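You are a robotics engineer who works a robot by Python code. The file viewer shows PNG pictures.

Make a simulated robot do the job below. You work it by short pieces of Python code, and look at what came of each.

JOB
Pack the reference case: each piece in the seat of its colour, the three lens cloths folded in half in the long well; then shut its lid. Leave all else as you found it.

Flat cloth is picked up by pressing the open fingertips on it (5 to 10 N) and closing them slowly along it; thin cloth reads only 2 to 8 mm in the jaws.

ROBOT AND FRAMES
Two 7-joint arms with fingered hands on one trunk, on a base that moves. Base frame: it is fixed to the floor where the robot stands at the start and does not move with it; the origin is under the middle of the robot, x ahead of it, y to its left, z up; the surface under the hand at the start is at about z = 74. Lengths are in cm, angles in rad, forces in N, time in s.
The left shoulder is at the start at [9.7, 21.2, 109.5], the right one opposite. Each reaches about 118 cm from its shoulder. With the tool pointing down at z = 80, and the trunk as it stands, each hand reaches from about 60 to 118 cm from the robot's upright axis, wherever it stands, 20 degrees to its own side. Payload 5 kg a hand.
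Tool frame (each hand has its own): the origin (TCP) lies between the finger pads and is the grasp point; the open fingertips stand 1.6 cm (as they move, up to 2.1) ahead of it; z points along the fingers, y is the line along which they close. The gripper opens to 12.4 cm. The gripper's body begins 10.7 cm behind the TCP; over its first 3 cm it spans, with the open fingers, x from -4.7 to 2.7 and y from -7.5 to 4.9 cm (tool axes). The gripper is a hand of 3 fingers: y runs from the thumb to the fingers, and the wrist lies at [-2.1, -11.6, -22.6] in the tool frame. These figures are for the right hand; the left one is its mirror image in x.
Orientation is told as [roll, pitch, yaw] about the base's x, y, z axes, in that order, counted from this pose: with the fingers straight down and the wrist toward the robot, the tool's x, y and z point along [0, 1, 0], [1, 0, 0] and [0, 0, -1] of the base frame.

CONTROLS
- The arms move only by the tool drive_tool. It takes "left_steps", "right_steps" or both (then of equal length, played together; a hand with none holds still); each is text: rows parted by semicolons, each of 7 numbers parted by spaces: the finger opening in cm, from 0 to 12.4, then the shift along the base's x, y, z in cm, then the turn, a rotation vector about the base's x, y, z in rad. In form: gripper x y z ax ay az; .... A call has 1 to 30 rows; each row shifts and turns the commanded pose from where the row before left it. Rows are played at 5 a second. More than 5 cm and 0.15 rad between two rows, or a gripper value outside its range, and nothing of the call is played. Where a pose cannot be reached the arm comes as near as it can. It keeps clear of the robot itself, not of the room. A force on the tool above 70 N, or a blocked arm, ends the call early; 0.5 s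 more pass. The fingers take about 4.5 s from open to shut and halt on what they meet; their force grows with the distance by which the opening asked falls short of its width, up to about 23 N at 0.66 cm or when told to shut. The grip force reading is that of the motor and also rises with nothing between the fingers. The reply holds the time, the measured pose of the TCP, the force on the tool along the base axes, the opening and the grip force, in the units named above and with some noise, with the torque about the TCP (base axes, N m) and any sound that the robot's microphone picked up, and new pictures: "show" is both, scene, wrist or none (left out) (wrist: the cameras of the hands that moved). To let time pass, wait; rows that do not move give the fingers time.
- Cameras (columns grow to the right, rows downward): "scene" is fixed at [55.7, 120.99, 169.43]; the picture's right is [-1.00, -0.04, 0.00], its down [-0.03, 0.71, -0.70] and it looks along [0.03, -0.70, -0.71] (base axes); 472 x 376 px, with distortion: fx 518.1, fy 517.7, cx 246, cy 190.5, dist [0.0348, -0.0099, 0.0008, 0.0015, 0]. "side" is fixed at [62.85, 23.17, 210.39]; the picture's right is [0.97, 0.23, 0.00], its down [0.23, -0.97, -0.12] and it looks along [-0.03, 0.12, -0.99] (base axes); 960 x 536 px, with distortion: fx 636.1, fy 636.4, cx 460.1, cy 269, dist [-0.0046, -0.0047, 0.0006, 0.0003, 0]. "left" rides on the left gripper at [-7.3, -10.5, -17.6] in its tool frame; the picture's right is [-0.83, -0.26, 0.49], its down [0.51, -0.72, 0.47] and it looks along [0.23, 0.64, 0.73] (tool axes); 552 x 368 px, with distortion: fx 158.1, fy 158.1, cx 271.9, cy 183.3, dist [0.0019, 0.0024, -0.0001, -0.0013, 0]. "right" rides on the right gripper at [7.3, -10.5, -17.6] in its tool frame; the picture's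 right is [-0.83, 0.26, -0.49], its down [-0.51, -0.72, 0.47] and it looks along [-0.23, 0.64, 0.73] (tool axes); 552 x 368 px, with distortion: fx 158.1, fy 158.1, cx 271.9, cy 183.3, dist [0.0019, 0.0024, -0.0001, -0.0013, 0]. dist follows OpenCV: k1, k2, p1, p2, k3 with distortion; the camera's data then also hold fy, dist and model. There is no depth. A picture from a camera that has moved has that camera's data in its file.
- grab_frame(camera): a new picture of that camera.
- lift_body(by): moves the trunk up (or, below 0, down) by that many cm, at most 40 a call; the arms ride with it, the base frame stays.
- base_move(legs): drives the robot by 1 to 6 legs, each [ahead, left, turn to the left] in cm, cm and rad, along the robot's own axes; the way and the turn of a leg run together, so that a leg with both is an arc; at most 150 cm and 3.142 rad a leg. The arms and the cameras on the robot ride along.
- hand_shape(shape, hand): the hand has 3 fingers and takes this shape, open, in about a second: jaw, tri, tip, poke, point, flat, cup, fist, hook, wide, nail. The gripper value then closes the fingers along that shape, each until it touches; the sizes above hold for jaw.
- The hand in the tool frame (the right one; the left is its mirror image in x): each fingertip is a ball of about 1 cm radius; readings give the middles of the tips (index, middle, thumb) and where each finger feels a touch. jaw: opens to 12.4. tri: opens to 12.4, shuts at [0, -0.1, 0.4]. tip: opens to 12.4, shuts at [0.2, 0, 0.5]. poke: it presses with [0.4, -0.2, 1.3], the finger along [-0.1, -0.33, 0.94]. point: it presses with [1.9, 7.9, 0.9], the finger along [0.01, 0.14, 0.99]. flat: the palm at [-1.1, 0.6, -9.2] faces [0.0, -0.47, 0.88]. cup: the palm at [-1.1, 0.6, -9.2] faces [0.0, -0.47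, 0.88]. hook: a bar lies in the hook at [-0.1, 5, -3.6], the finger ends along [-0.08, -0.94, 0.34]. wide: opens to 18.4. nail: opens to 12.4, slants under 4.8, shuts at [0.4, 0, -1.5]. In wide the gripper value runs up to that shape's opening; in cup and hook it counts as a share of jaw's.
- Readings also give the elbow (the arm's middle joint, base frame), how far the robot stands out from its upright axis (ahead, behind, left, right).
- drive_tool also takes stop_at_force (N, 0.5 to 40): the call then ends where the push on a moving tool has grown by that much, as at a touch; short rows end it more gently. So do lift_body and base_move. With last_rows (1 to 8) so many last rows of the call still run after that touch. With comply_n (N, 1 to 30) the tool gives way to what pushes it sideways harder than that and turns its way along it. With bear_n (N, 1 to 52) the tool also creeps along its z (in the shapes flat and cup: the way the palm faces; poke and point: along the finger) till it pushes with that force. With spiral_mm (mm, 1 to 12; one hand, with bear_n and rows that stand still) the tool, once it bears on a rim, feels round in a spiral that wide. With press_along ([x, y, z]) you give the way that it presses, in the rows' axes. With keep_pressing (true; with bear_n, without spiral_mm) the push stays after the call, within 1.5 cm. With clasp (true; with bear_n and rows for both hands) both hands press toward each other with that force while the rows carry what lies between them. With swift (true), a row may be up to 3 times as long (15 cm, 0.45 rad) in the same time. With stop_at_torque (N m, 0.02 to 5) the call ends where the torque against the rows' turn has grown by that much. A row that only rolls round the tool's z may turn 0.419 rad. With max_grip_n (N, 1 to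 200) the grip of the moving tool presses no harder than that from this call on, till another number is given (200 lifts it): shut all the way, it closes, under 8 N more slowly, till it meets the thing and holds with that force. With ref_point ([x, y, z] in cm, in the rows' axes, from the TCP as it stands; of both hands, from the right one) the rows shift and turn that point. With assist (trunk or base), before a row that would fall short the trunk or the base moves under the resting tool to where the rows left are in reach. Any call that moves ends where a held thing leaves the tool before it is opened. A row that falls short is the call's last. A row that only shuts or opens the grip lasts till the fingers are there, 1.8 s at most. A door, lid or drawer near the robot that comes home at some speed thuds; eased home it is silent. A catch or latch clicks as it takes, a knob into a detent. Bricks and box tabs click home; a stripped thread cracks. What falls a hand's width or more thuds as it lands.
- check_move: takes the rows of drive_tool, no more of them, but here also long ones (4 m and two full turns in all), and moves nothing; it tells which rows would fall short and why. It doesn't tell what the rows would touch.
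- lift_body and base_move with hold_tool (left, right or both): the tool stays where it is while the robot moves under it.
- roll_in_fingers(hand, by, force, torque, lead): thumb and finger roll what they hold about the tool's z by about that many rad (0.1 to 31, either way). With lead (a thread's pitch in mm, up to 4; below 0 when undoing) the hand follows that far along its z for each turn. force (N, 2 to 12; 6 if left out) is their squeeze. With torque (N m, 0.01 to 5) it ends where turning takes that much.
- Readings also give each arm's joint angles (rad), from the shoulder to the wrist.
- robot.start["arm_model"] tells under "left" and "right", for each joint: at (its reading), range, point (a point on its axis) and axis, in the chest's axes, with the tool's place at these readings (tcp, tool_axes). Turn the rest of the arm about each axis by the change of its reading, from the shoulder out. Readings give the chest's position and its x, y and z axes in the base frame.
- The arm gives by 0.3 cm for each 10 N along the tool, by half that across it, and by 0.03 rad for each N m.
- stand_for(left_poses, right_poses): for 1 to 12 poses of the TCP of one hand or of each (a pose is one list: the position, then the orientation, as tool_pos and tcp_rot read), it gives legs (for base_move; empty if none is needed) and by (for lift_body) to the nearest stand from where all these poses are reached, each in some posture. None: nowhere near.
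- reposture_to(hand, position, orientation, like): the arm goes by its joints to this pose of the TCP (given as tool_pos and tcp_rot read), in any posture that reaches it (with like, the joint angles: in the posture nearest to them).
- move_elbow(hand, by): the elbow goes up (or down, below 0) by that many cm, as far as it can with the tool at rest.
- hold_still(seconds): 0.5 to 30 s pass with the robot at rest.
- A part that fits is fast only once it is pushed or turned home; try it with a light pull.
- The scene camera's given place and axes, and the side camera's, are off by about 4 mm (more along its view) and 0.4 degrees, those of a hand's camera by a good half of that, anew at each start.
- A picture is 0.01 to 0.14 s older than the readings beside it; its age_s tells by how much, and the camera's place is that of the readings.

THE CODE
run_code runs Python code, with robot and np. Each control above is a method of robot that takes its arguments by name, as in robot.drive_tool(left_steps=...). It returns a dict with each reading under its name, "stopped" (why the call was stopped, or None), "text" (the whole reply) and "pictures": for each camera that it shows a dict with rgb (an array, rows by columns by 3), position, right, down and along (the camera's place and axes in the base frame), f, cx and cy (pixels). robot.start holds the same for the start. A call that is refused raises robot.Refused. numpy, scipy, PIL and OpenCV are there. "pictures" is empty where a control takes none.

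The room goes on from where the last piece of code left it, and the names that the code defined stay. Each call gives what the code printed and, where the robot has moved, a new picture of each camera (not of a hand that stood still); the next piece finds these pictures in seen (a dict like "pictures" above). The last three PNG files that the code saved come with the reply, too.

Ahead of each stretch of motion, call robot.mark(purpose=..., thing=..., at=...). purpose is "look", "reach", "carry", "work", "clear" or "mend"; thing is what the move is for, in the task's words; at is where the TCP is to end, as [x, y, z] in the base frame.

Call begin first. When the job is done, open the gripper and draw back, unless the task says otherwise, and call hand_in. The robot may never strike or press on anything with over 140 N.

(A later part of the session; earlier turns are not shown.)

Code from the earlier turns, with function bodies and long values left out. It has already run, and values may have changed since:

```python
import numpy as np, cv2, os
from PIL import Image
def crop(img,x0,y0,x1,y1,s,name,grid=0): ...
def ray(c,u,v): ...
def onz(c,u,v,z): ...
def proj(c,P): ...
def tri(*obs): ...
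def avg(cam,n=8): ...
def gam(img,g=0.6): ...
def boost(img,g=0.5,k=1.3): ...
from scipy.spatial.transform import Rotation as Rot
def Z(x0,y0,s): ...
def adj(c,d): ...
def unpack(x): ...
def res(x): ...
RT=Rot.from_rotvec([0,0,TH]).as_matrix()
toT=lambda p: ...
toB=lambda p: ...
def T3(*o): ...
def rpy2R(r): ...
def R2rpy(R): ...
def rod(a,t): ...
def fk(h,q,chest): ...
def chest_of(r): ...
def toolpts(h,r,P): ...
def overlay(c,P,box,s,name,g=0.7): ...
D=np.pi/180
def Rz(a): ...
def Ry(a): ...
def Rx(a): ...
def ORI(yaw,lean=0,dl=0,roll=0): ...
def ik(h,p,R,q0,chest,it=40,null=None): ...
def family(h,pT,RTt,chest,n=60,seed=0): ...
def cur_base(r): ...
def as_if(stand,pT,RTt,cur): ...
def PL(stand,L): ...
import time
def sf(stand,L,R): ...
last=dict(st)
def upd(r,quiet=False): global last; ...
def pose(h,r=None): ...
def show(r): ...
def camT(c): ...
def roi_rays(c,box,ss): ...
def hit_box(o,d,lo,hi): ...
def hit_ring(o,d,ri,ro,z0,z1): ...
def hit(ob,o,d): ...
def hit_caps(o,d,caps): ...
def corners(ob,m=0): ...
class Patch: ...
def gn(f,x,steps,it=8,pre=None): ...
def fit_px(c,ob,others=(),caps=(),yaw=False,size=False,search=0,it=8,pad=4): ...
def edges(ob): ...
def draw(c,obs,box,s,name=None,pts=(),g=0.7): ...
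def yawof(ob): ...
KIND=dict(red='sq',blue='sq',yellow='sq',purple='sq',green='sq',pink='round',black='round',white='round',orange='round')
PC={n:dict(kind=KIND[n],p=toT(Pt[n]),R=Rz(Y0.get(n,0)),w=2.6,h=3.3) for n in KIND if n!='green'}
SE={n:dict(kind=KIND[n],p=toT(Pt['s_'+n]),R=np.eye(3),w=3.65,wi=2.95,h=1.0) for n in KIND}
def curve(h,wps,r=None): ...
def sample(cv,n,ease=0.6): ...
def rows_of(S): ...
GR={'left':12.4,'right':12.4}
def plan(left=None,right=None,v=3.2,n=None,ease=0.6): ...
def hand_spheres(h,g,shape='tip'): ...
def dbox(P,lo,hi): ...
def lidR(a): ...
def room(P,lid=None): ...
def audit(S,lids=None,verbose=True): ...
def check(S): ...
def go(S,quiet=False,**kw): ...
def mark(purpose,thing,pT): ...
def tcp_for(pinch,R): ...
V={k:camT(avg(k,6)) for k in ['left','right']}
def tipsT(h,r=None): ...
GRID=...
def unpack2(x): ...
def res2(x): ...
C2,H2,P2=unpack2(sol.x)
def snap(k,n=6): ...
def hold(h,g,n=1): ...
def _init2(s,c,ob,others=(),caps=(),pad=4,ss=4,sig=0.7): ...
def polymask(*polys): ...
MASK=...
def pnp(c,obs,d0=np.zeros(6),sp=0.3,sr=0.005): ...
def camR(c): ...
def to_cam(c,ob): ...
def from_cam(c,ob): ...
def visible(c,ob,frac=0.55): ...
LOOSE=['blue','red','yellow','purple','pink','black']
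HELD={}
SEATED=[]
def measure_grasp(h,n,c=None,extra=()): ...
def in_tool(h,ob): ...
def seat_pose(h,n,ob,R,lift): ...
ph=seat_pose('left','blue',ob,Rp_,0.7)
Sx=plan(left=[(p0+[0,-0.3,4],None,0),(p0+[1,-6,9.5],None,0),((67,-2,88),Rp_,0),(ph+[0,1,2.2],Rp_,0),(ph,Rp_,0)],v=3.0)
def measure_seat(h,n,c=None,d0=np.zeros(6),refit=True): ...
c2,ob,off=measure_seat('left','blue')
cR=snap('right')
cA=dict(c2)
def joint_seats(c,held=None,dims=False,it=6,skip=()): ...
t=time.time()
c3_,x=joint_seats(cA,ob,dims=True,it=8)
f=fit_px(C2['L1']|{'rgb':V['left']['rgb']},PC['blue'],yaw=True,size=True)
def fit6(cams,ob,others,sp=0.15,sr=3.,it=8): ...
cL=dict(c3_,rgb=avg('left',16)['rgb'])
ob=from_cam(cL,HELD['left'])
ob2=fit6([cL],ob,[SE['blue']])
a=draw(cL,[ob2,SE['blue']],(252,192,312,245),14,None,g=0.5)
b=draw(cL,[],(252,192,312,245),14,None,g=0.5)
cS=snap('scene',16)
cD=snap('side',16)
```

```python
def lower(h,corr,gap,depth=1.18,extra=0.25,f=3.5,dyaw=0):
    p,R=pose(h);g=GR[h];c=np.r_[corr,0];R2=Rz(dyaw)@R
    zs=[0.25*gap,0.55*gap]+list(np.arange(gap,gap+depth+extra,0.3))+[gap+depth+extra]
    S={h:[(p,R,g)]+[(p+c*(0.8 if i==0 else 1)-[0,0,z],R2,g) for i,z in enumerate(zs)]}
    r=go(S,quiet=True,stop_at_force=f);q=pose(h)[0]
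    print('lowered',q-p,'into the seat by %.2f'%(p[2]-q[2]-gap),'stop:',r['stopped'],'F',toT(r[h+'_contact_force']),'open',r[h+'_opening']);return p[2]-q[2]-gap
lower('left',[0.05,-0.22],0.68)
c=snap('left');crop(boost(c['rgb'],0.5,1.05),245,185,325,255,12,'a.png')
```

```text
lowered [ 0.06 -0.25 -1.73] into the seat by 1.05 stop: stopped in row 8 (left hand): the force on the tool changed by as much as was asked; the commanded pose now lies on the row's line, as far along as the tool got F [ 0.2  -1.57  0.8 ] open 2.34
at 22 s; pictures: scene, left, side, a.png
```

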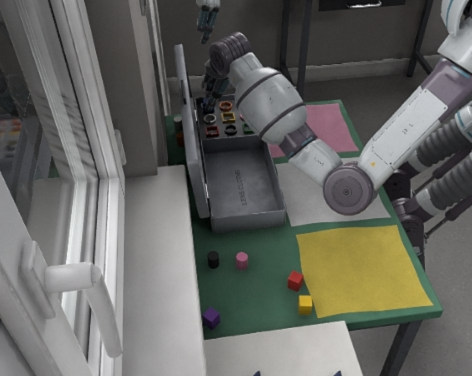

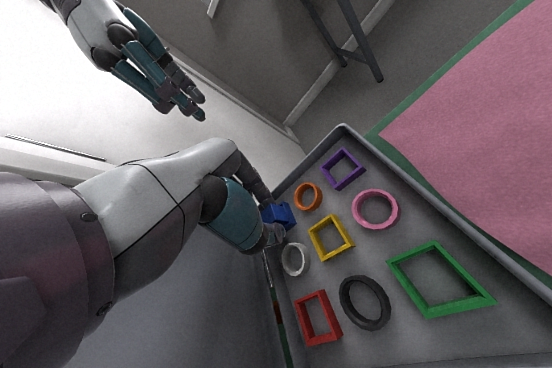

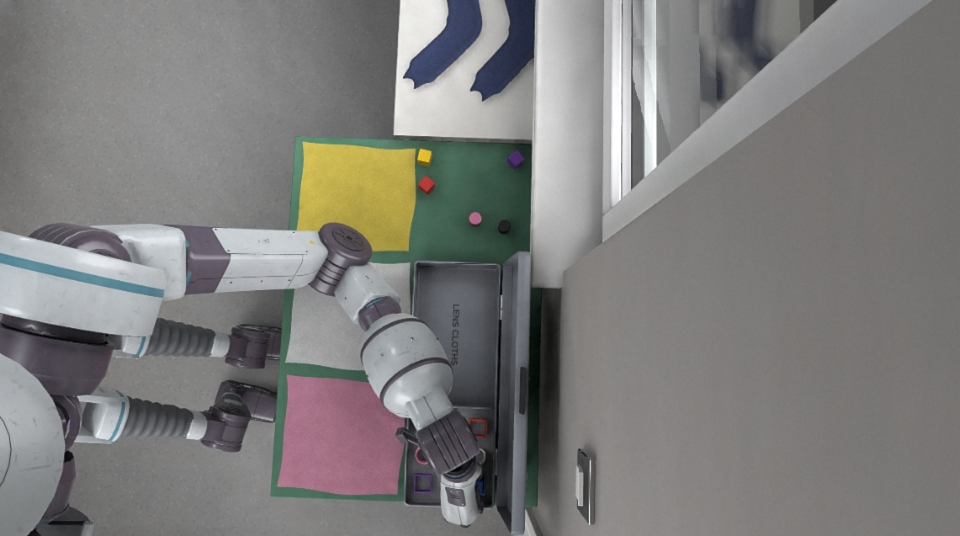

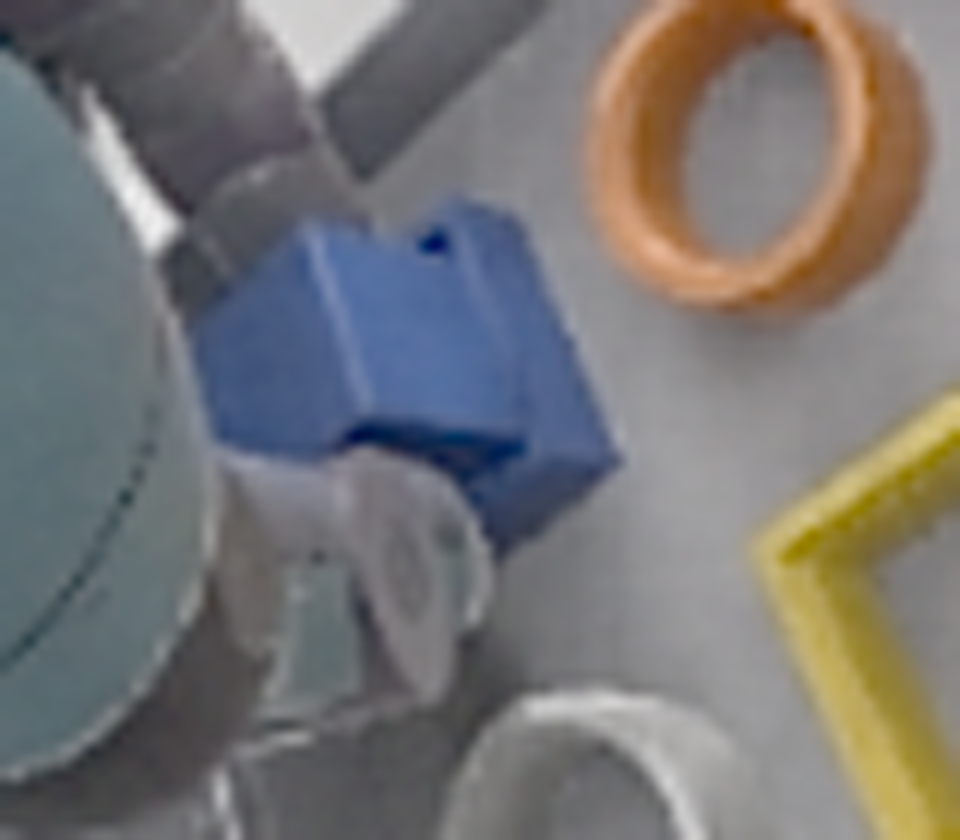

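```python
def seated(h,n):
    SEATED.append(n);LOOSE.remove(n) if n in LOOSE else None
    PC[n]=dict(PC[n],p=SE[n]['p']+[0,0,3.25-1.18],R=SE[n]['R'].copy())
def chain(*Ss):
    "join plans end to end"
    out={h:list(L) for h,L in Ss[0].items()}
    for S_ in Ss[1:]:
        for h in out: out[h]+=S_[h][1:]
    return out
def plan_from(h,start,wps,v=3.2,n=None,ease=0.6):
    global last
    keep=last;g=GR[h];last=dict(last);last[h+'_tool_pos']=toB(start[0]);last[h+'_tcp_rot']=R2rpy(RT@start[1]);GR[h]=start[2]
    try: return plan(**{h:wps},v=v,n=n,ease=ease)
    finally: last=keep;GR[h]=g
for lean in (22,28,34):
    Rg=ORI(-90,lean,43.6);pg=tcp_for(PC['purple']['p']-[0,0,0.95],Rg);p,R=pose('left')
    Rs=ORI(-90,lean,0.3);ps=SE['purple']['p']+[0,0,1.6]
    Sx=plan(left=[(p+[0,0,3.5],R,3.4),(p+[-2,7,7],R,4),((65,34,87),ORI(-90,lean,25),4.6),(pg+[-3,-2,6],Rg,4.6),(pg+[-0.6,-0.5,2.8],Rg,4.4),(pg,Rg,4.0)])
    S2=plan_from('left',Sx['left'][-1],[(pg+[-2,-2,4],Rg,0),((66,34,86),ORI(-90,lean,25),0),((60,-5,87),Rs,0),(ps,Rs,0)])
    print(lean);audit(Sx);audit(chain(Sx,S2))
cL0=dict(C2['L0'])
draw(cL0,[],(200,40,380,230),5,'a.png',[(78.8,v,z) for v in (22,30,38,46,54) for z in (92.6,89.5)]+[(84.6,v,74.2) for v in (30,38,46,54)])
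```

```text
22
left 26 rows; ik err 0.00 end q [ 0.43  0.86  0.3   1.66  1.08 -1.08 -0.9 ] end elbow [19.94 55.38 91.42] min elbow z 84 {'wall': (3.3, 26, 17), 'sill': (0.0, 25, 5), 'table': (1.5, 26, 13), 'nb': (1.6, 26, 10), 'case': (0.3, 0, 13), 'lid': (2.9, 0, 10)}
left 50 rows; ik err 0.00 end q [ 0.93  0.35 -0.69  2.1   0.61 -1.4  -0.55] end elbow [35.36 29.27 81.51] min elbow z 82 {'wall': (3.3, 26, 17), 'sill': (0.0, 25, 5), 'table': (0.0, 50, 19), 'nb': (1.6, 26, 10), 'case': (0.2, 50, 13), 'lid': (2.9, 0, 10)}
28
left 26 rows; ik err 0.00 end q [ 0.38  0.85  0.3   1.72  0.99 -1.   -0.89] end elbow [18.28 55.35 90.97] min elbow z 84 {'wall': (3.8, 26, 17), 'sill': (0.9, 25, 5), 'table': (1.5, 26, 13), 'nb': (1.7, 26, 10), 'case': (0.3, 0, 13), 'lid': (2.9, 0, 10)}
left 50 rows; ik err 0.00 end q [ 0.88  0.35 -0.69  2.14  0.5  -1.37 -0.6 ] end elbow [33.52 29.32 80.49] min elbow z 80 {'wall': (3.8, 26, 17), 'sill': (0.9, 25, 5), 'table': (-1.0, 50, 19), 'nb': (1.7, 26, 10), 'case': (0.2, 50, 13), 'lid': (2.9, 0, 10)}
34
left 26 rows; ik err 0.00 end q [ 0.34  0.84  0.31  1.77  0.9  -0.92 -0.88] end elbow [16.69 55.21 90.51] min elbow z 84 {'wall': (4.2, 26, 17), 'sill': (1.5, 23, 17), 'table': (1.4, 26, 13), 'nb': (1.7, 26, 10), 'case': (0.3, 0, 13), 'lid': (2.9, 0, 10)}
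left 50 rows; ik err 0.00 end q [ 0.83  0.33 -0.69  2.17  0.39 -1.32 -0.65] end elbow [31.29 29.19 79.35] min elbow z 79 {'wall': (4.2, 26, 17), 'sill': (1.5, 23, 17), 'table': (-2.2, 50, 19), 'nb': (1.7, 26, 10), 'case': (0.2, 50, 13), 'lid': (2.9, 0, 10)}
at 22 s; pictures: a.png
```

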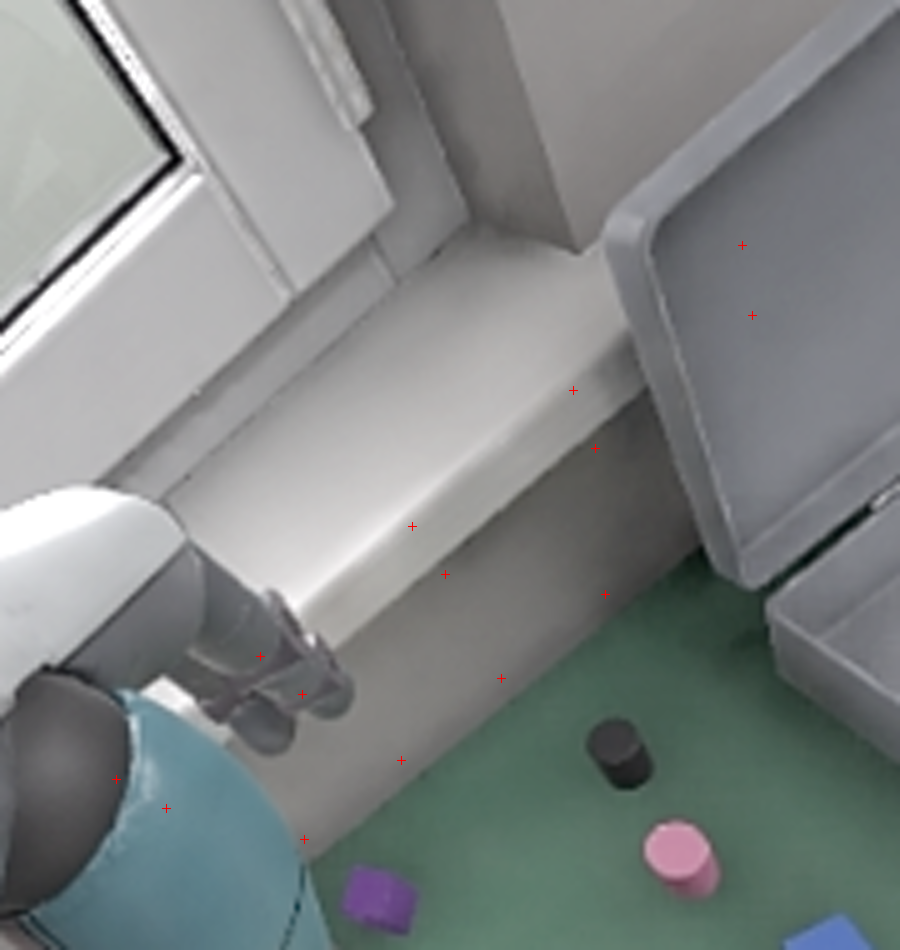

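```python
def release(h,n,g=3.3):
    mark('clear',n+' piece',pose(h)[0]+[0,0,3.5]);r=go(hold(h,g,1),quiet=True);seated(h,n);return r
release('left','blue')
Rg=ORI(-90,30,43.6);pg=tcp_for(PC['purple']['p']-[0,0,0.95],Rg);p,R=pose('left')
Sx=plan(left=[(p+[0,0,3.5],R,3.4),(p+[-2,7,7],R,4),((65,34,87),ORI(-90,28,25),4.6),(pg+[-3.5,-2.5,6],Rg,4.6),(pg+[-1.2,-1.0,2.9],Rg,4.4)])
audit(Sx);check(Sx)
mark('reach','purple piece',pg)
r=go(Sx)
r=upd(robot.move_elbow(hand='left',by=11))
c=snap('left');draw(c,[PC[m] for m in LOOSE],(200,130,400,330),5,'a.png',tipsT('left'),g=0.55)
crop(boost(snap('side')['rgb'],0.7,1.05),395,400,515,515,8,'b.png')
```

```text
left 24 rows; ik err 0.00 end q [ 0.35  0.85  0.35  1.81  0.95 -1.03 -0.85] end elbow [17.13 55.64 91.06] min elbow z 84 {'wall': (5.1, 24, 17), 'sill': (1.7, 22, 17), 'table': (3.0, 0, 19), 'nb': (4.0, 24, 10), 'case': (0.1, 0, 13), 'lid': (2.8, 0, 10)}
check: every row is in reach
left fingertips at the last pose, as now bent (base frame): [[66.2, 62.0, 79.3], [62.6, 62.1, 85.6], [62.0, 65.2, 79.6]]
t 29.2 stopped: None chest [5.84, -0.01, 122.88]
  left T [75.03 50.01 79.92] z [ 0.36  0.34 -0.87] y [ 0.69 -0.73 -0.  ] F [0.1, -0.1, 0.0] open 4.26 grip 0.0 elbowT [17.35 55.01 90.41] q [0.358, 0.831, 0.361, 1.812, 0.948, -1.056, -0.864]
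  right T [ 69.03 -36.97  92.  ] z [ 0.24  0.   -0.97] y [-0.  1.  0.] F [-0.6, 0.7, 0.1] open 4.52 grip 0.2 elbowT [ 24.82 -65.04 119.5 ] q [1.995, 0.988, -1.621, 1.642, 2.082, -1.018, -1.384]
  extra {"left joints allow a turn about the tool's z of": [2.967, -6.283]}
t 30.9 stopped: stopped (left hand): the arm was blocked (forearm on something outside); the commanded pose is now the measured one chest [5.83, -0.11, 122.88]
  left T [74.95 50.17 79.83] z [ 0.37  0.34 -0.87] y [ 0.68 -0.73  0.01] F [0.2, -0.3, 0.1] open 4.26 grip 0.0 elbowT [22.79 39.67 80.01] q [0.602, 0.438, 0.606, 1.808, 0.735, -1.401, -1.216]
  right T [ 68.96 -37.06  92.04] z [ 0.24  0.   -0.97] y [-0.  1.  0.] F [-0.8, 0.5, 0.0] open 4.52 grip 0.0 elbowT [ 24.79 -65.16 119.49] q [1.995, 0.988, -1.62, 1.642, 2.084, -1.018, -1.384]
  extra {'left hand out of reach, approached as far as the arm can': 'row 1', 'the left forearm leant on something, up to 42 N': '', 'stops so far': 1, 'stopped (left hand)': 'the arm was blocked (forearm on something outside); the commanded pose is now the measured one'}
at 31 s; pictures: scene, left, side, a.png, b.png
```

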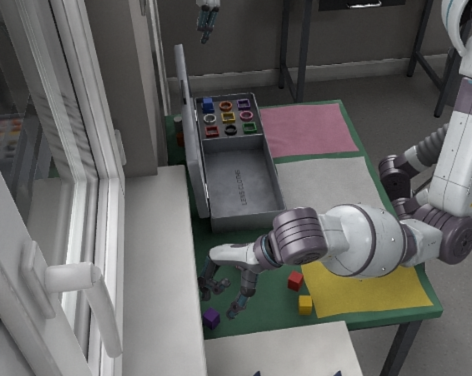

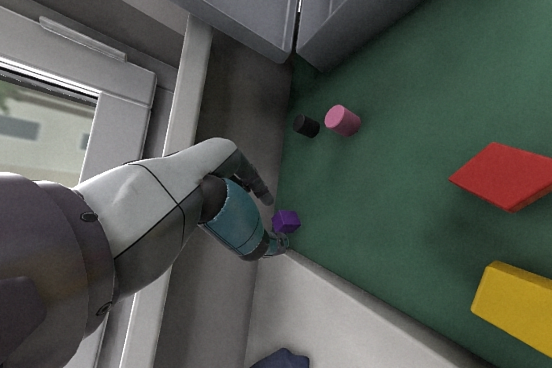

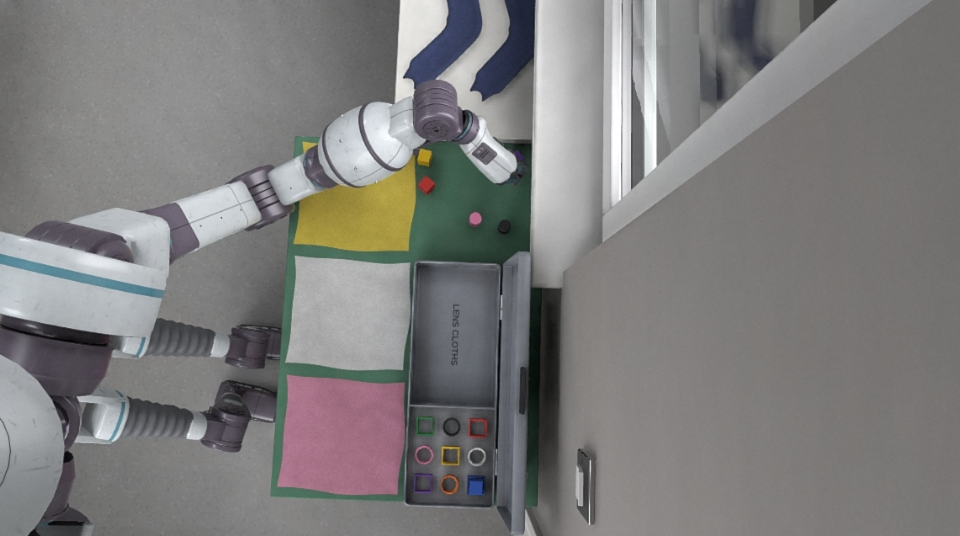

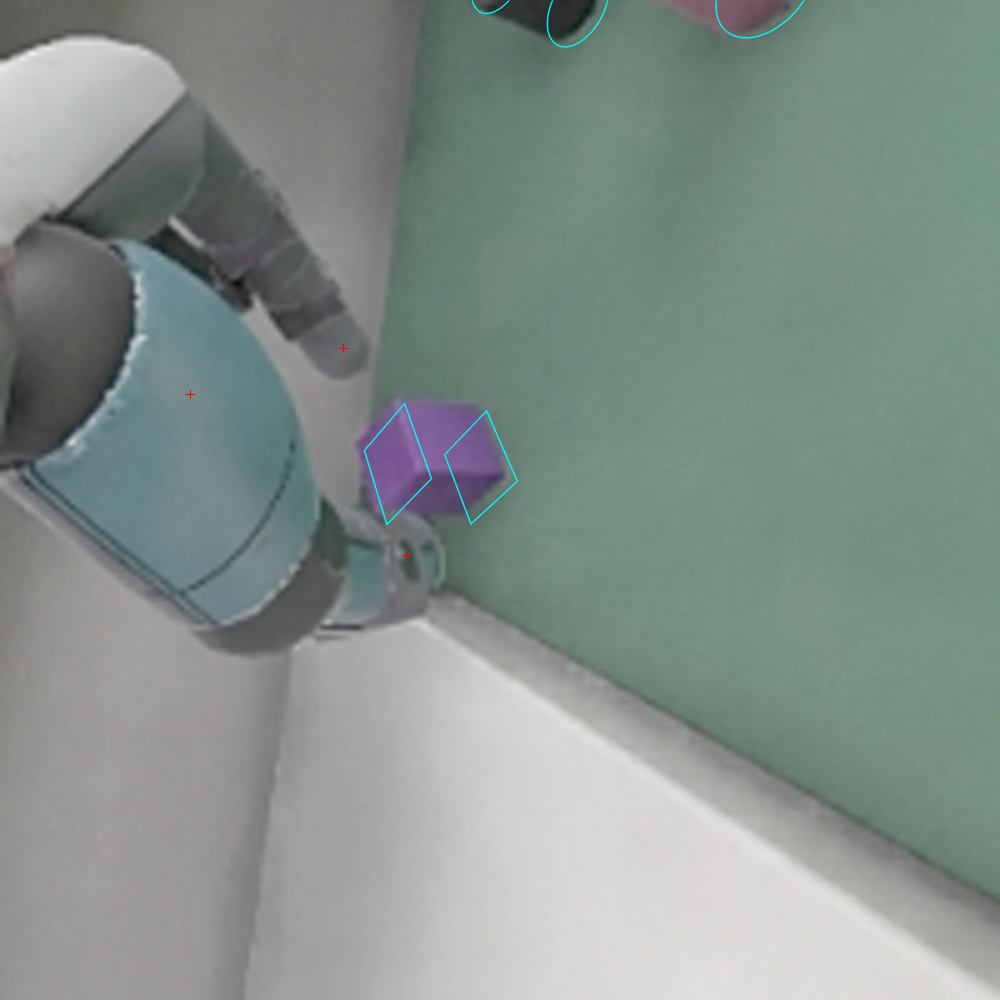

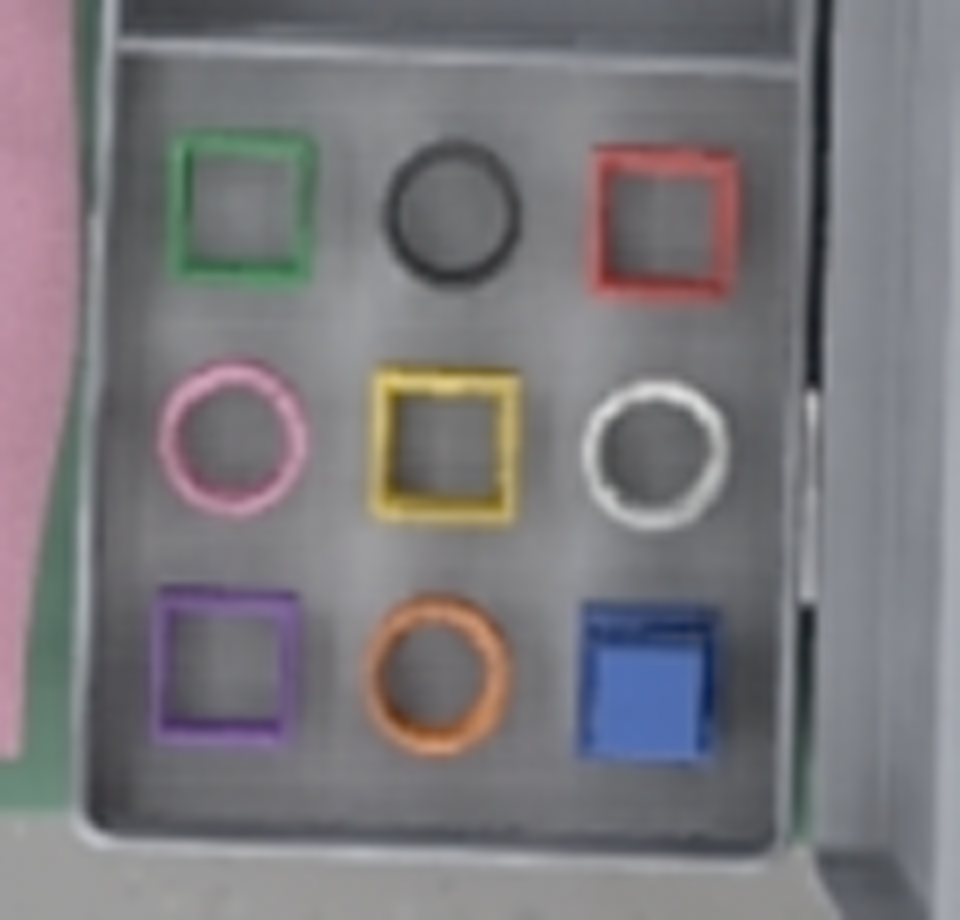

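```python
print(r['text'])
def swivel_family(h,p,R,q0,zs):
    ch=chest_of(last);out={};q=np.array(q0,float)
    for i in range(400):
        pp,RR,pts,axs=fk(h,q,ch);J=np.r_[np.cross(axs,(pp-pts)/100).T,0.3*axs.T];nv=np.linalg.svd(J)[2][-1]
        if i==0:
            a=fk(h,q+0.15*nv,ch)[2][3];b=fk(h,q-0.15*nv,ch)[2][3];sg=1 if h=='left' else -1
            if sg*a[1]<sg*b[1]: nv=-nv
        elif nv@prev<0: nv=-nv
        prev=nv;q,e,pts=ik(h,toB(p),RT@R,q+0.02*nv,ch)
        for z in zs:
            if z not in out and pts[3][2]>=z and e<0.1: out[z]=(q.copy(),toT(pts[3]))
        if len(out)==len(zs): break
    return out
def joint_path(h,q0,q1,n=12):
    ch=chest_of(last);L=[];E=[]
    for t in np.linspace(0,1,n+1):
        p,R,pts,_=fk(h,np.array(q0)*(1-t)+np.array(q1)*t,ch);L.append((toT(p),RT.T@R,GR[h]));E.append(toT(pts[3]))
    best={}
    for i,(p,R,g) in enumerate(L):
        sp=hand_spheres(h,g,last[h+'_shape']);P=np.r_[p+sp[:,:3]@R.T,[E[i]]];rad=np.r_[sp[:,3],7.8]
        for k,d in room(P).items():
            d=d-rad
            if d.min()<best.get(k,(99,))[0]: best[k]=(round(float(d.min()),1),i,int(d.argmin()))
    print('   mid tool',L[n//2][0],'mid elbow',E[n//2],{k:v for k,v in best.items() if v[0]<6});return L
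q0=np.array(last['left_joint angles']);p,R=pose('left')
F=swivel_family('left',p,R,q0,[90,96,100,104,108])
for z,(q,e) in F.items():
    print(z,q,e);joint_path('left',q0,q)
    # where the elbow would be at the purple and the pink seat
    for n,lean in (('purple',30),('pink',20)):
        qq=q.copy();L=plan_from('left',(p,R,0),[((66,34,86),ORI(-90,lean,25),0),((60,-5,87),ORI(-90,lean),0),(SE[n]['p']+[0,0,1.6],None,0)])['left']
        for a,b,g in L: qq,ee,pts=ik('left',toB(a),RT@b,qq,chest_of(last))
        print('     at seat',n,qq,toT(pts[3]))
cD=snap('side');d=np.abs(cD['rgb'].astype(int)-V['side']['rgb']).max(2)
Image.fromarray(np.concatenate([cv2.resize(cD['rgb'][120:520,260:560],None,fx=2,fy=2),cv2.resize(np.repeat(np.clip(d*4,0,255).astype(np.uint8)[120:520,260:560,None],3,2),None,fx=2,fy=2)],1)).save('a.png')
```

```text
clock: 30.9
left_tool_pos: [63.96, 63.59, 79.83]
left_tcp_rot: [0.524, -0.007, -0.628]
left_contact_force: [0.2, -0.3, 0.1]
left_moment: [0.04, 0.03, 0.03]
left_opening: 4.26
left_grip_force: 0.0
left_shape: tip
left_fingertips: [[-0.06, 3.17, 0.52], [1.25, -0.43, -5.65], [-0.03, -3.35, 0.45]]
left_joint angles: [0.602, 0.438, 0.606, 1.808, 0.735, -1.401, -1.216]
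left_elbow: [14.78, 43.3, 80.01]
left hand out of reach, approached as far as the arm can: row 1
right_tool_pos: [74.78, -23.18, 92.04]
right_tcp_rot: [-0.246, -0.004, 1.766]
right_contact_force: [-0.8, 0.5, 0.0]
right_moment: [-0.07, -0.13, -0.05]
right_opening: 4.52
right_grip_force: 0.0
right_shape: tip
right_fingertips: [[0.1, 3.33, 0.43], [-1.29, -0.39, -5.75], [-0.01, -3.37, 0.23]]
right_joint angles: [1.995, 0.988, -1.62, 1.642, 2.084, -1.018, -1.384]
right_elbow: [36.8, -59.21, 119.49]
the left forearm leant on something, up to 42 N
trunk travel left (down, up): [-41.4, 14.9]
robot x, y, heading: [-0.21, -0.06, -0.005]
stands out: [80.0, 27.0, 69.0, 68.0]
chest position: [5.83, -0.11, 122.88]
chest axes: [[0.8772, 0.0, -0.4802], [0.0004, 1.0, 0.0006], [0.4802, -0.0007, 0.8772]]
stops so far: 1
stopped (left hand): the arm was blocked (forearm on something outside); the commanded pose is now the measured one
90 [ 0.35  0.82  0.37  1.81  0.96 -1.05 -0.89] [16.98 54.77 90.19]
   mid tool [75.39 51.02 80.72] mid elbow [19.36 47.81 84.21] {'wall': (5.0, 8, 17), 'sill': (2.0, 6, 17), 'table': (0.1, 0, 19), 'nb': (3.8, 12, 10)}
     at seat purple [ 0.85  0.33 -0.67  2.15  0.47 -1.36 -0.64] [32.14 28.68 79.67]
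     at seat pink [ 0.88  0.44 -0.6   2.15  0.73 -1.41 -0.59] [33.96 33.93 82.18]
96 [ 0.26  0.98  0.3   1.81  1.02 -0.9  -0.77] [16.5  59.31 96.05]
   mid tool [75.73 51.64 81.41] mid elbow [18.47 50.81 86.5 ] {'wall': (4.7, 8, 17), 'sill': (1.3, 6, 17), 'table': (0.1, 0, 19), 'nb': (3.8, 12, 10)}
     at seat purple [ 0.91  0.4  -0.75  2.15  0.49 -1.32 -0.55] [34.76 31.16 81.71]
     at seat pink [ 0.95  0.52 -0.69  2.15  0.76 -1.34 -0.51] [36.31 36.65 84.75]
100 [ 0.21  1.08  0.26  1.81  1.05 -0.8  -0.69] [ 16.74  61.67 100.19]
   mid tool [75.98 52.11 81.9 ] mid elbow [18.   52.65 88.14] {'wall': (4.4, 7, 17), 'sill': (0.8, 6, 17), 'table': (0.1, 0, 19), 'nb': (3.8, 12, 10)}
     at seat purple [ 0.95  0.43 -0.79  2.15  0.5  -1.29 -0.51] [36.08 32.31 82.87]
     at seat pink [ 0.99  0.56 -0.74  2.15  0.77 -1.3  -0.47] [37.45 37.84 86.14]
104 [ 0.15  1.17  0.22  1.81  1.07 -0.71 -0.62] [ 17.29  63.34 104.01]
   mid tool [76.19 52.59 82.36] mid elbow [17.64 54.21 89.68] {'wall': (4.3, 7, 17), 'sill': (0.3, 6, 17), 'table': (0.1, 0, 19), 'nb': (3.8, 12, 10)}
     at seat purple [ 0.98  0.45 -0.83  2.15  0.51 -1.28 -0.48] [37.04 33.09 83.77]
     at seat pink [ 1.01  0.58 -0.78  2.15  0.78 -1.28 -0.45] [38.19 38.57 87.08]
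108 [ 0.09  1.27  0.19  1.81  1.09 -0.61 -0.54] [ 18.27  64.73 108.33]
   mid tool [76.37 53.26 82.87] mid elbow [17.24 55.86 91.5 ] {'wall': (4.1, 7, 17), 'sill': (-0.1, 6, 17), 'table': (0.1, 0, 19), 'nb': (3.8, 12, 10)}
     at seat purple [ 0.99  0.46 -0.84  2.15  0.51 -1.27 -0.46] [37.59 33.52 84.3 ]
     at seat pink [-0.96  2.45  0.98  2.15  0.65 -0.56  0.5 ] [ 54.95  39.42 124.1 ]
at 31 s; pictures: a.png
```

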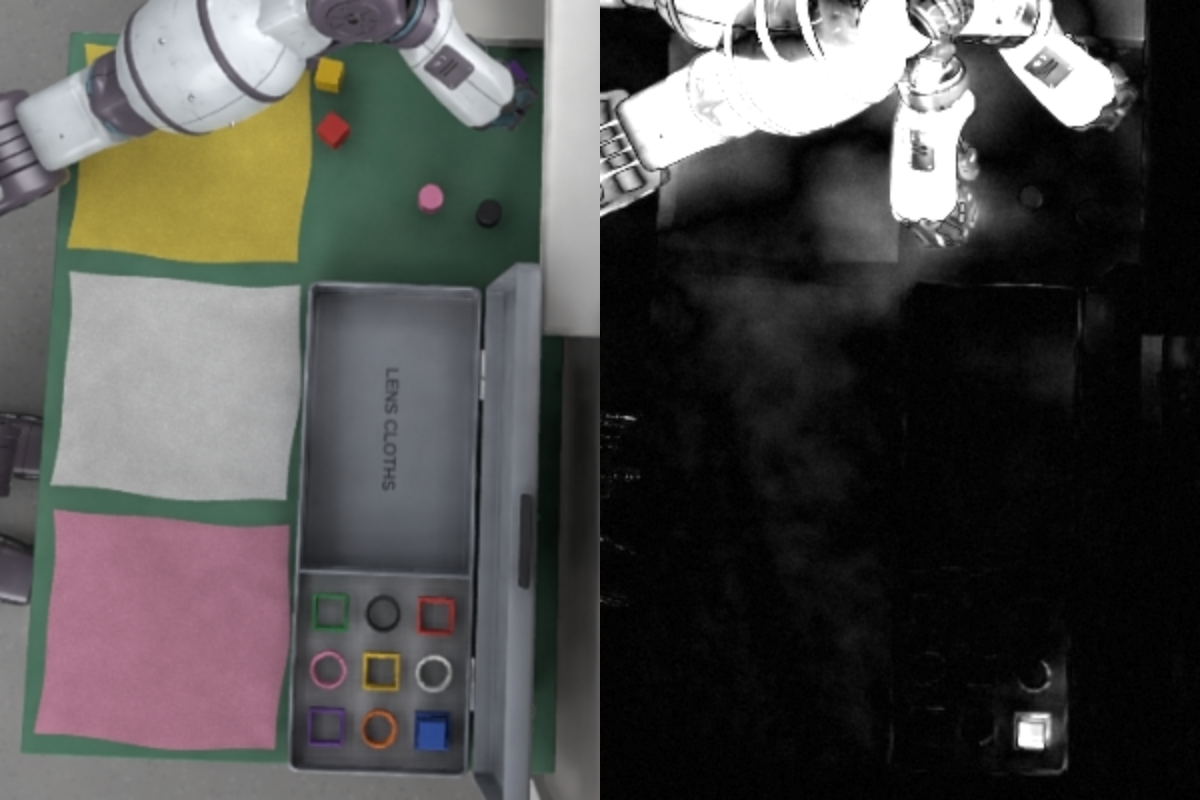

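```python
def chest_at(by):
    c=chest_of(last);return (c[0]+np.array([-0.19,0,0.95])*by,Ry(-0.54*by)@c[1])
q0=np.array(last['left_joint angles']);p,R=pose('left')
for by in (8,12):
    q=q0.copy()
    for b in np.linspace(0,by,7):
        q,e,pts=ik('left',toB(p),RT@R,q,chest_at(b));print(round(b,1),toT(pts[3]),end=' | ')
    print('\n',q)
    keep=last;ch=chest_at(by);last=dict(last);last['chest position']=ch[0];last['chest axes']=ch[1].T;last['left_joint angles']=q
    F=swivel_family('left',p,R,q,[0,100,106])
    for z,(q1,e) in F.items():
        print(' swivel',z,q1,e);joint_path('left',q,q1)
        for n,lean in (('purple',30),('pink',20),('blue',20)):
            qq=q1.copy();L=plan_from('left',(p,R,0),[((66,34,86),ORI(-90,lean,25),0),((60,-5,87),ORI(-90,lean),0),(SE[n]['p']+[0,0,1.6],None,0)])['left']
            for a,b,g in L: qq,ee,pts=ik('left',toB(a),RT@b,qq,ch)
            print('     at seat',n,qq,toT(pts[3]),round(ee,2))
    qq=np.array(last['right_joint angles'])
    for a,b,g in plan(right=[((79,-28,85),None,4),((79,-15,77),None,4),((79,6,77),None,4)])['right']:
        qq,ee,pts=ik('right',toB(a),RT@b,qq,ch)
    print('  right at green',qq,toT(pts[3]),round(ee,2))
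    last=keep
```

```text
0.0 [22.8  39.59 79.99] | 1.3 [22.4  39.17 81.01] | 2.7 [22.03 38.76 82.05] | 4.0 [21.68 38.37 83.11] | 5.3 [21.35 37.98 84.19] | 6.7 [21.05 37.61 85.29] | 8.0 [20.77 37.25 86.4 ] | 
 [ 0.52  0.38  0.59  1.69  0.71 -1.27 -1.32]
 swivel 0 [ 0.51  0.39  0.58  1.69  0.71 -1.27 -1.31] [20.57 37.68 86.53]
   mid tool [74.95 50.17 79.83] mid elbow [20.67 37.47 86.46] {'wall': (5.3, 0, 17), 'sill': (2.3, 12, 5), 'table': (4.4, 12, 13), 'nb': (3.8, 0, 10)}
     at seat purple [ 0.49 -0.05 -0.34  2.03  0.31 -1.37 -1.17] [15.8  14.68 82.27] 0.0
     at seat pink [ 0.54  0.04 -0.26  2.03  0.49 -1.53 -1.08] [19.22 18.66 82.58] 0.0
     at seat blue [ 0.76 -0.02 -0.27  1.72  0.49 -1.46 -1.12] [28.45 13.84 85.71] 0.0
 swivel 100 [ 0.26  0.9   0.19  1.69  0.98 -0.81 -0.86] [ 15.97  56.85 100.14]
   mid tool [76.3  51.12 81.68] mid elbow [17.67 48.12 91.92] {'wall': (4.1, 6, 17), 'sill': (1.0, 6, 17), 'table': (4.4, 12, 13), 'nb': (3.8, 0, 10)}
     at seat purple [ 0.71  0.33 -0.68  2.03  0.44 -1.2  -0.72] [27.72 29.66 86.23] 0.0
     at seat pink [ 0.75  0.45 -0.64  2.03  0.69 -1.25 -0.67] [30.15 34.97 88.93] 0.0
     at seat blue [ 0.94  0.32 -0.66  1.72  0.74 -1.21 -0.77] [37.22 27.6  90.95] 0.0
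 swivel 106 [ 0.22  1.06  0.06  1.69  1.02 -0.66 -0.72] [ 16.96  60.8  106.24]
   mid tool [77.34 51.12 82.77] mid elbow [17.74 50.98 94.29] {'wall': (3.2, 6, 17), 'sill': (-0.1, 6, 17), 'table': (4.4, 12, 13), 'nb': (3.8, 0, 10)}
     at seat purple [ 0.76  0.39 -0.75  2.03  0.45 -1.16 -0.64] [30.05 31.69 87.79] 0.0
     at seat pink [ 0.8   0.51 -0.72  2.03  0.71 -1.19 -0.6 ] [32.19 36.99 90.85] 0.0
     at seat blue [ 0.98  0.37 -0.74  1.72  0.78 -1.16 -0.71] [38.82 29.41 92.56] 0.0
  right at green [ 1.73  0.15 -1.84  1.14  1.91 -0.59 -1.1 ] [ 46.36 -34.31 116.27] 0.0
0.0 [22.8  39.59 79.99] | 2.0 [22.21 38.96 81.53] | 4.0 [21.68 38.36 83.11] | 6.0 [21.2  37.79 84.74] | 8.0 [20.78 37.25 86.4 ] | 10.0 [20.41 36.73 88.1 ] | 12.0 [20.11 36.25 89.83] | 
 [ 0.49  0.35  0.58  1.61  0.7  -1.21 -1.37]
 swivel 0 [ 0.48  0.36  0.57  1.61  0.71 -1.2  -1.36] [19.91 36.67 89.94]
   mid tool [74.95 50.17 79.83] mid elbow [20.01 36.46 89.89] {'wall': (5.3, 0, 17), 'sill': (2.3, 12, 5), 'table': (4.4, 12, 13), 'nb': (3.8, 0, 10)}
     at seat purple [ 0.42 -0.09 -0.3   1.96  0.3  -1.3  -1.25] [13.28 13.5  86.11] 0.0
     at seat pink [ 0.48  0.   -0.23  1.96  0.48 -1.47 -1.17] [16.81 17.59 86.18] 0.0
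     at seat blue [ 0.7  -0.05 -0.24  1.65  0.47 -1.4  -1.19] [26.49 12.88 89.24] 0.0
 swivel 100 [ 0.28  0.78  0.2   1.61  0.95 -0.83 -0.97] [ 15.75  53.37 100.03]
   mid tool [76.12 50.86 81.33] mid elbow [17.55 45.47 93.95] {'wall': (4.3, 7, 17), 'sill': (1.3, 6, 17), 'table': (4.4, 12, 13), 'nb': (3.8, 0, 10)}
     at seat purple [ 0.59  0.26 -0.61  1.96  0.41 -1.15 -0.84] [23.55 27.55 88.4 ] 0.0
     at seat pink [ 0.64  0.38 -0.58  1.96  0.66 -1.23 -0.78] [26.38 32.75 90.64] 0.0
     at seat blue [ 0.84  0.26 -0.6   1.65  0.71 -1.19 -0.87] [34.14 25.47 92.87] 0.0
 swivel 106 [ 0.24  0.97  0.04  1.61  1.   -0.67 -0.81] [ 16.55  58.4  106.2 ]
   mid tool [77.36 50.8  82.58] mid elbow [17.66 48.75 96.32] {'wall': (3.2, 6, 17), 'sill': (0.1, 6, 17), 'table': (4.4, 12, 13), 'nb': (3.8, 0, 10)}
     at seat purple [ 0.66  0.34 -0.71  1.96  0.43 -1.1  -0.73] [26.64 30.45 90.11] 0.0
     at seat pink [ 0.71  0.47 -0.69  1.96  0.69 -1.16 -0.69] [29.22 35.71 92.93] 0.0
     at seat blue [ 0.9   0.33 -0.7   1.65  0.76 -1.13 -0.79] [36.35 28.06 94.78] 0.0
  right at green [ 1.64  0.11 -1.84  1.04  1.97 -0.58 -1.21] [ 45.31 -32.29 117.68] 0.0
at 31 s; pictures: none, as the robot has not moved
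```

```python
mark('mend','left elbow off the table',pose('left')[0])
r=upd(robot.lift_body(by=12,hold_tool='both'));print(r['chest axes'],r['trunk travel left (down, up)'])
c=snap('left');c['mask']=MASK['left']
def locate(h,n,c,yaw=True):
    obs=[];F={}
    for m in LOOSE:
        if visible(c,PC[m],0.5):
            F[m]=f=fit_px(c,PC[m],[PC[k] for k in LOOSE if k!=m],pad=3,search=3,yaw=(m==n and KIND[m]=='sq'));obs.append((PC[m]['p'],f['uv'],0.25))
            print('  ',m,f['uv']-proj(c,PC[m]['p'])[0],round(f['err'],1),round(yawof(f),1))
    return pnp(c,obs)
c2,d=locate('left','purple',c)
draw(c2,[PC[m] for m in LOOSE],(200,90,552,368),3,'a.png',g=0.55)
print('purple in camera',to_cam(c2,PC['purple'])['p'],'nominal',to_cam(c,PC['purple'])['p'])
```

```text
t 33.4 stopped: None chest [0.94, 0.01, 135.54]
  left T [74.91 50.23 79.7 ] z [ 0.36  0.34 -0.87] y [ 0.68 -0.73  0.  ] F [0.5, -0.1, 0.0] open 4.26 grip 0.1 elbowT [20.26 35.38 91.58] q [0.4, 0.332, 0.574, 1.534, 0.661, -1.19, -1.407]
  right T [ 69.   -36.98  91.92] z [ 0.24  0.   -0.97] y [-0.  1.  0.] F [-0.4, -0.1, -0.2] open 4.52 grip 0.0 elbowT [ 25.26 -60.66 128.01] q [1.614, 0.848, -1.717, 1.395, 2.169, -0.909, -1.613]
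  extra {'the left forearm leant on something, up to 10 N': '', 'stops so far': 1}
[[0.972, 0.0, -0.2349], [0.0, 1.0, 0.0], [0.2349, 0.0, 0.972]] [-53.4, 2.9]
   purple [-2.64 -0.98] 3.7 -43.5
   pink [-2.58 -1.24] 4.1 0.0
   black [-1.97 -1.57] 3.0 0.0
  pnp [-0.11  0.01 -0.33 -0.08  0.13  0.32] res [0.07, 0.14, 0.3]
purple in camera [ 0.49  5.58 23.64] nominal [ 0.88  5.74 23.69]
at 33 s; pictures: scene, side, a.png
```

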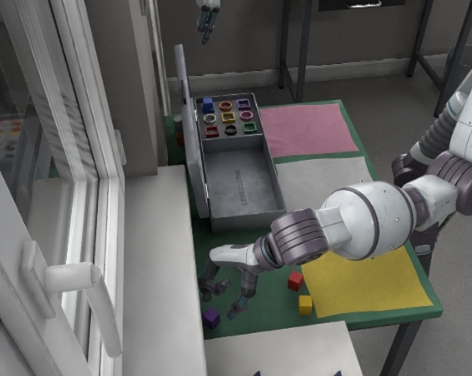

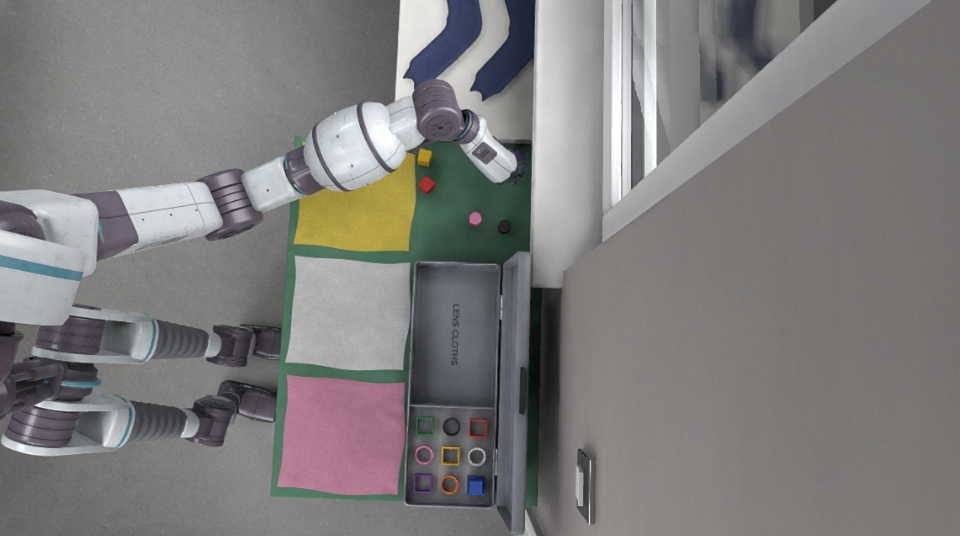

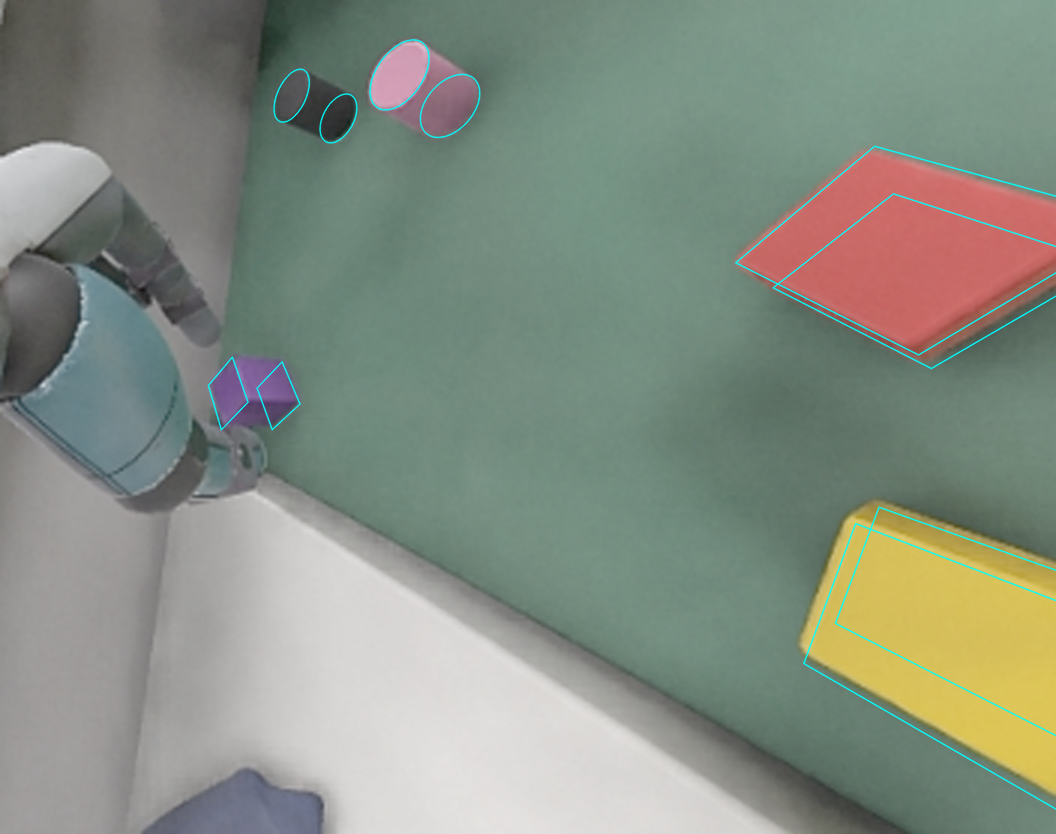

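```python
MOUNT={'left':np.array([0.22,0.0,0]),'right':np.zeros(3)}
def seen_at(h,c,c2,ob):
    "where the piece is for the arm's own reckoning"
    t=to_cam(c2,ob);t['p']=t['p']+MOUNT[h];return from_cam(c,t)['p']
def grasp(h,n,pt,Rg,depth=0.95,g=3.9,via=None,force=10):
    pg=tcp_for(np.array(pt)-[0,0,depth],Rg)
    S_=plan(**{h:([(pg+via,Rg,g+0.2)] if via is not None else [])+[(pg,Rg,g)]},v=0.9);S_[h]+=[(pg,Rg,0.0)]*2
    audit(S_);r=go(S_,quiet=True,max_grip_n=force)
    print('grasp',pose(h)[0],'stop',r['stopped'],'open',r[h+'_opening'],'grip',r[h+'_grip_force'],'F',r[h+'_contact_force'],r.get(h+'_touch'));return r
pt=seen_at('left',c,c2,PC['purple']);print(pt-PC['purple']['p'])
mark('reach','purple piece',pt)
Rg=ORI(-90,30,45)
grasp('left','purple',pt,Rg,via=np.array([-0.5,-0.4,1.3]))
c2,ob=measure_grasp('left','purple')
draw(c2,[ob],(245,185,325,255),10,'a.png',g=0.55)
Rp_=Rz(-45+0.29)@pose('left')[1];ph=seat_pose('left','purple',ob,Rp_,0.7);p0=pose('left')[0]
Sx=plan(left=[(p0+[-1,-0.8,2.5],None,0),(p0+[-6,-6,7],None,0),((64,30,86.5),ORI(-90,30,25),0),((60,-5,87),Rp_,0),(ph+[0,1,2.2],Rp_,0),(ph,Rp_,0)],v=3.2)
audit(Sx);check(Sx);print(ph)
```

```text
[ 0.05 -0.13  0.19]
left 6 rows; ik err 0.00 end q [ 0.42  0.32  0.57  1.45  0.64 -1.12 -1.42] end elbow [21.25 34.86 91.69] min elbow z 92 {'wall': (3.8, 6, 17), 'sill': (1.2, 3, 5), 'table': (1.6, 4, 13), 'nb': (1.9, 4, 10)}
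grasp [76.39 50.92 77.22] stop None open 1.98 grip 10.1 F [0.2, 0.0, 0.0] [[-0.29, 1.41, 0.49], None, [-0.12, -1.28, 0.41]]
  pnp [-0.15  0.05 -0.23 -0.01  0.09  0.21] res [0.11, 0.23, 0.77]
  piece moved by [0.1 0.1 0. ] yaw 43.0 err 2.8
  in camera [-0.69  4.63 21.34]
left 24 rows; ik err 0.00 end q [ 0.3  -0.14 -0.26  1.91  0.29 -1.31 -1.3 ] end elbow [11.96 11.63 88.14] min elbow z 87 {'wall': (3.7, 0, 17), 'sill': (1.2, 1, 5), 'table': (1.7, 0, 13), 'nb': (3.2, 0, 10), 'case': (2.3, 24, 13)}
check: every row is in reach
left fingertips at the last pose, as now bent (base frame): [[61.9, -7.1, 82.8], [59.1, -5.1, 89.7], [61.2, -3.1, 83.0]]
[ 59.33 -16.87  83.28]
at 36 s; pictures: scene, left, side, a.png
```

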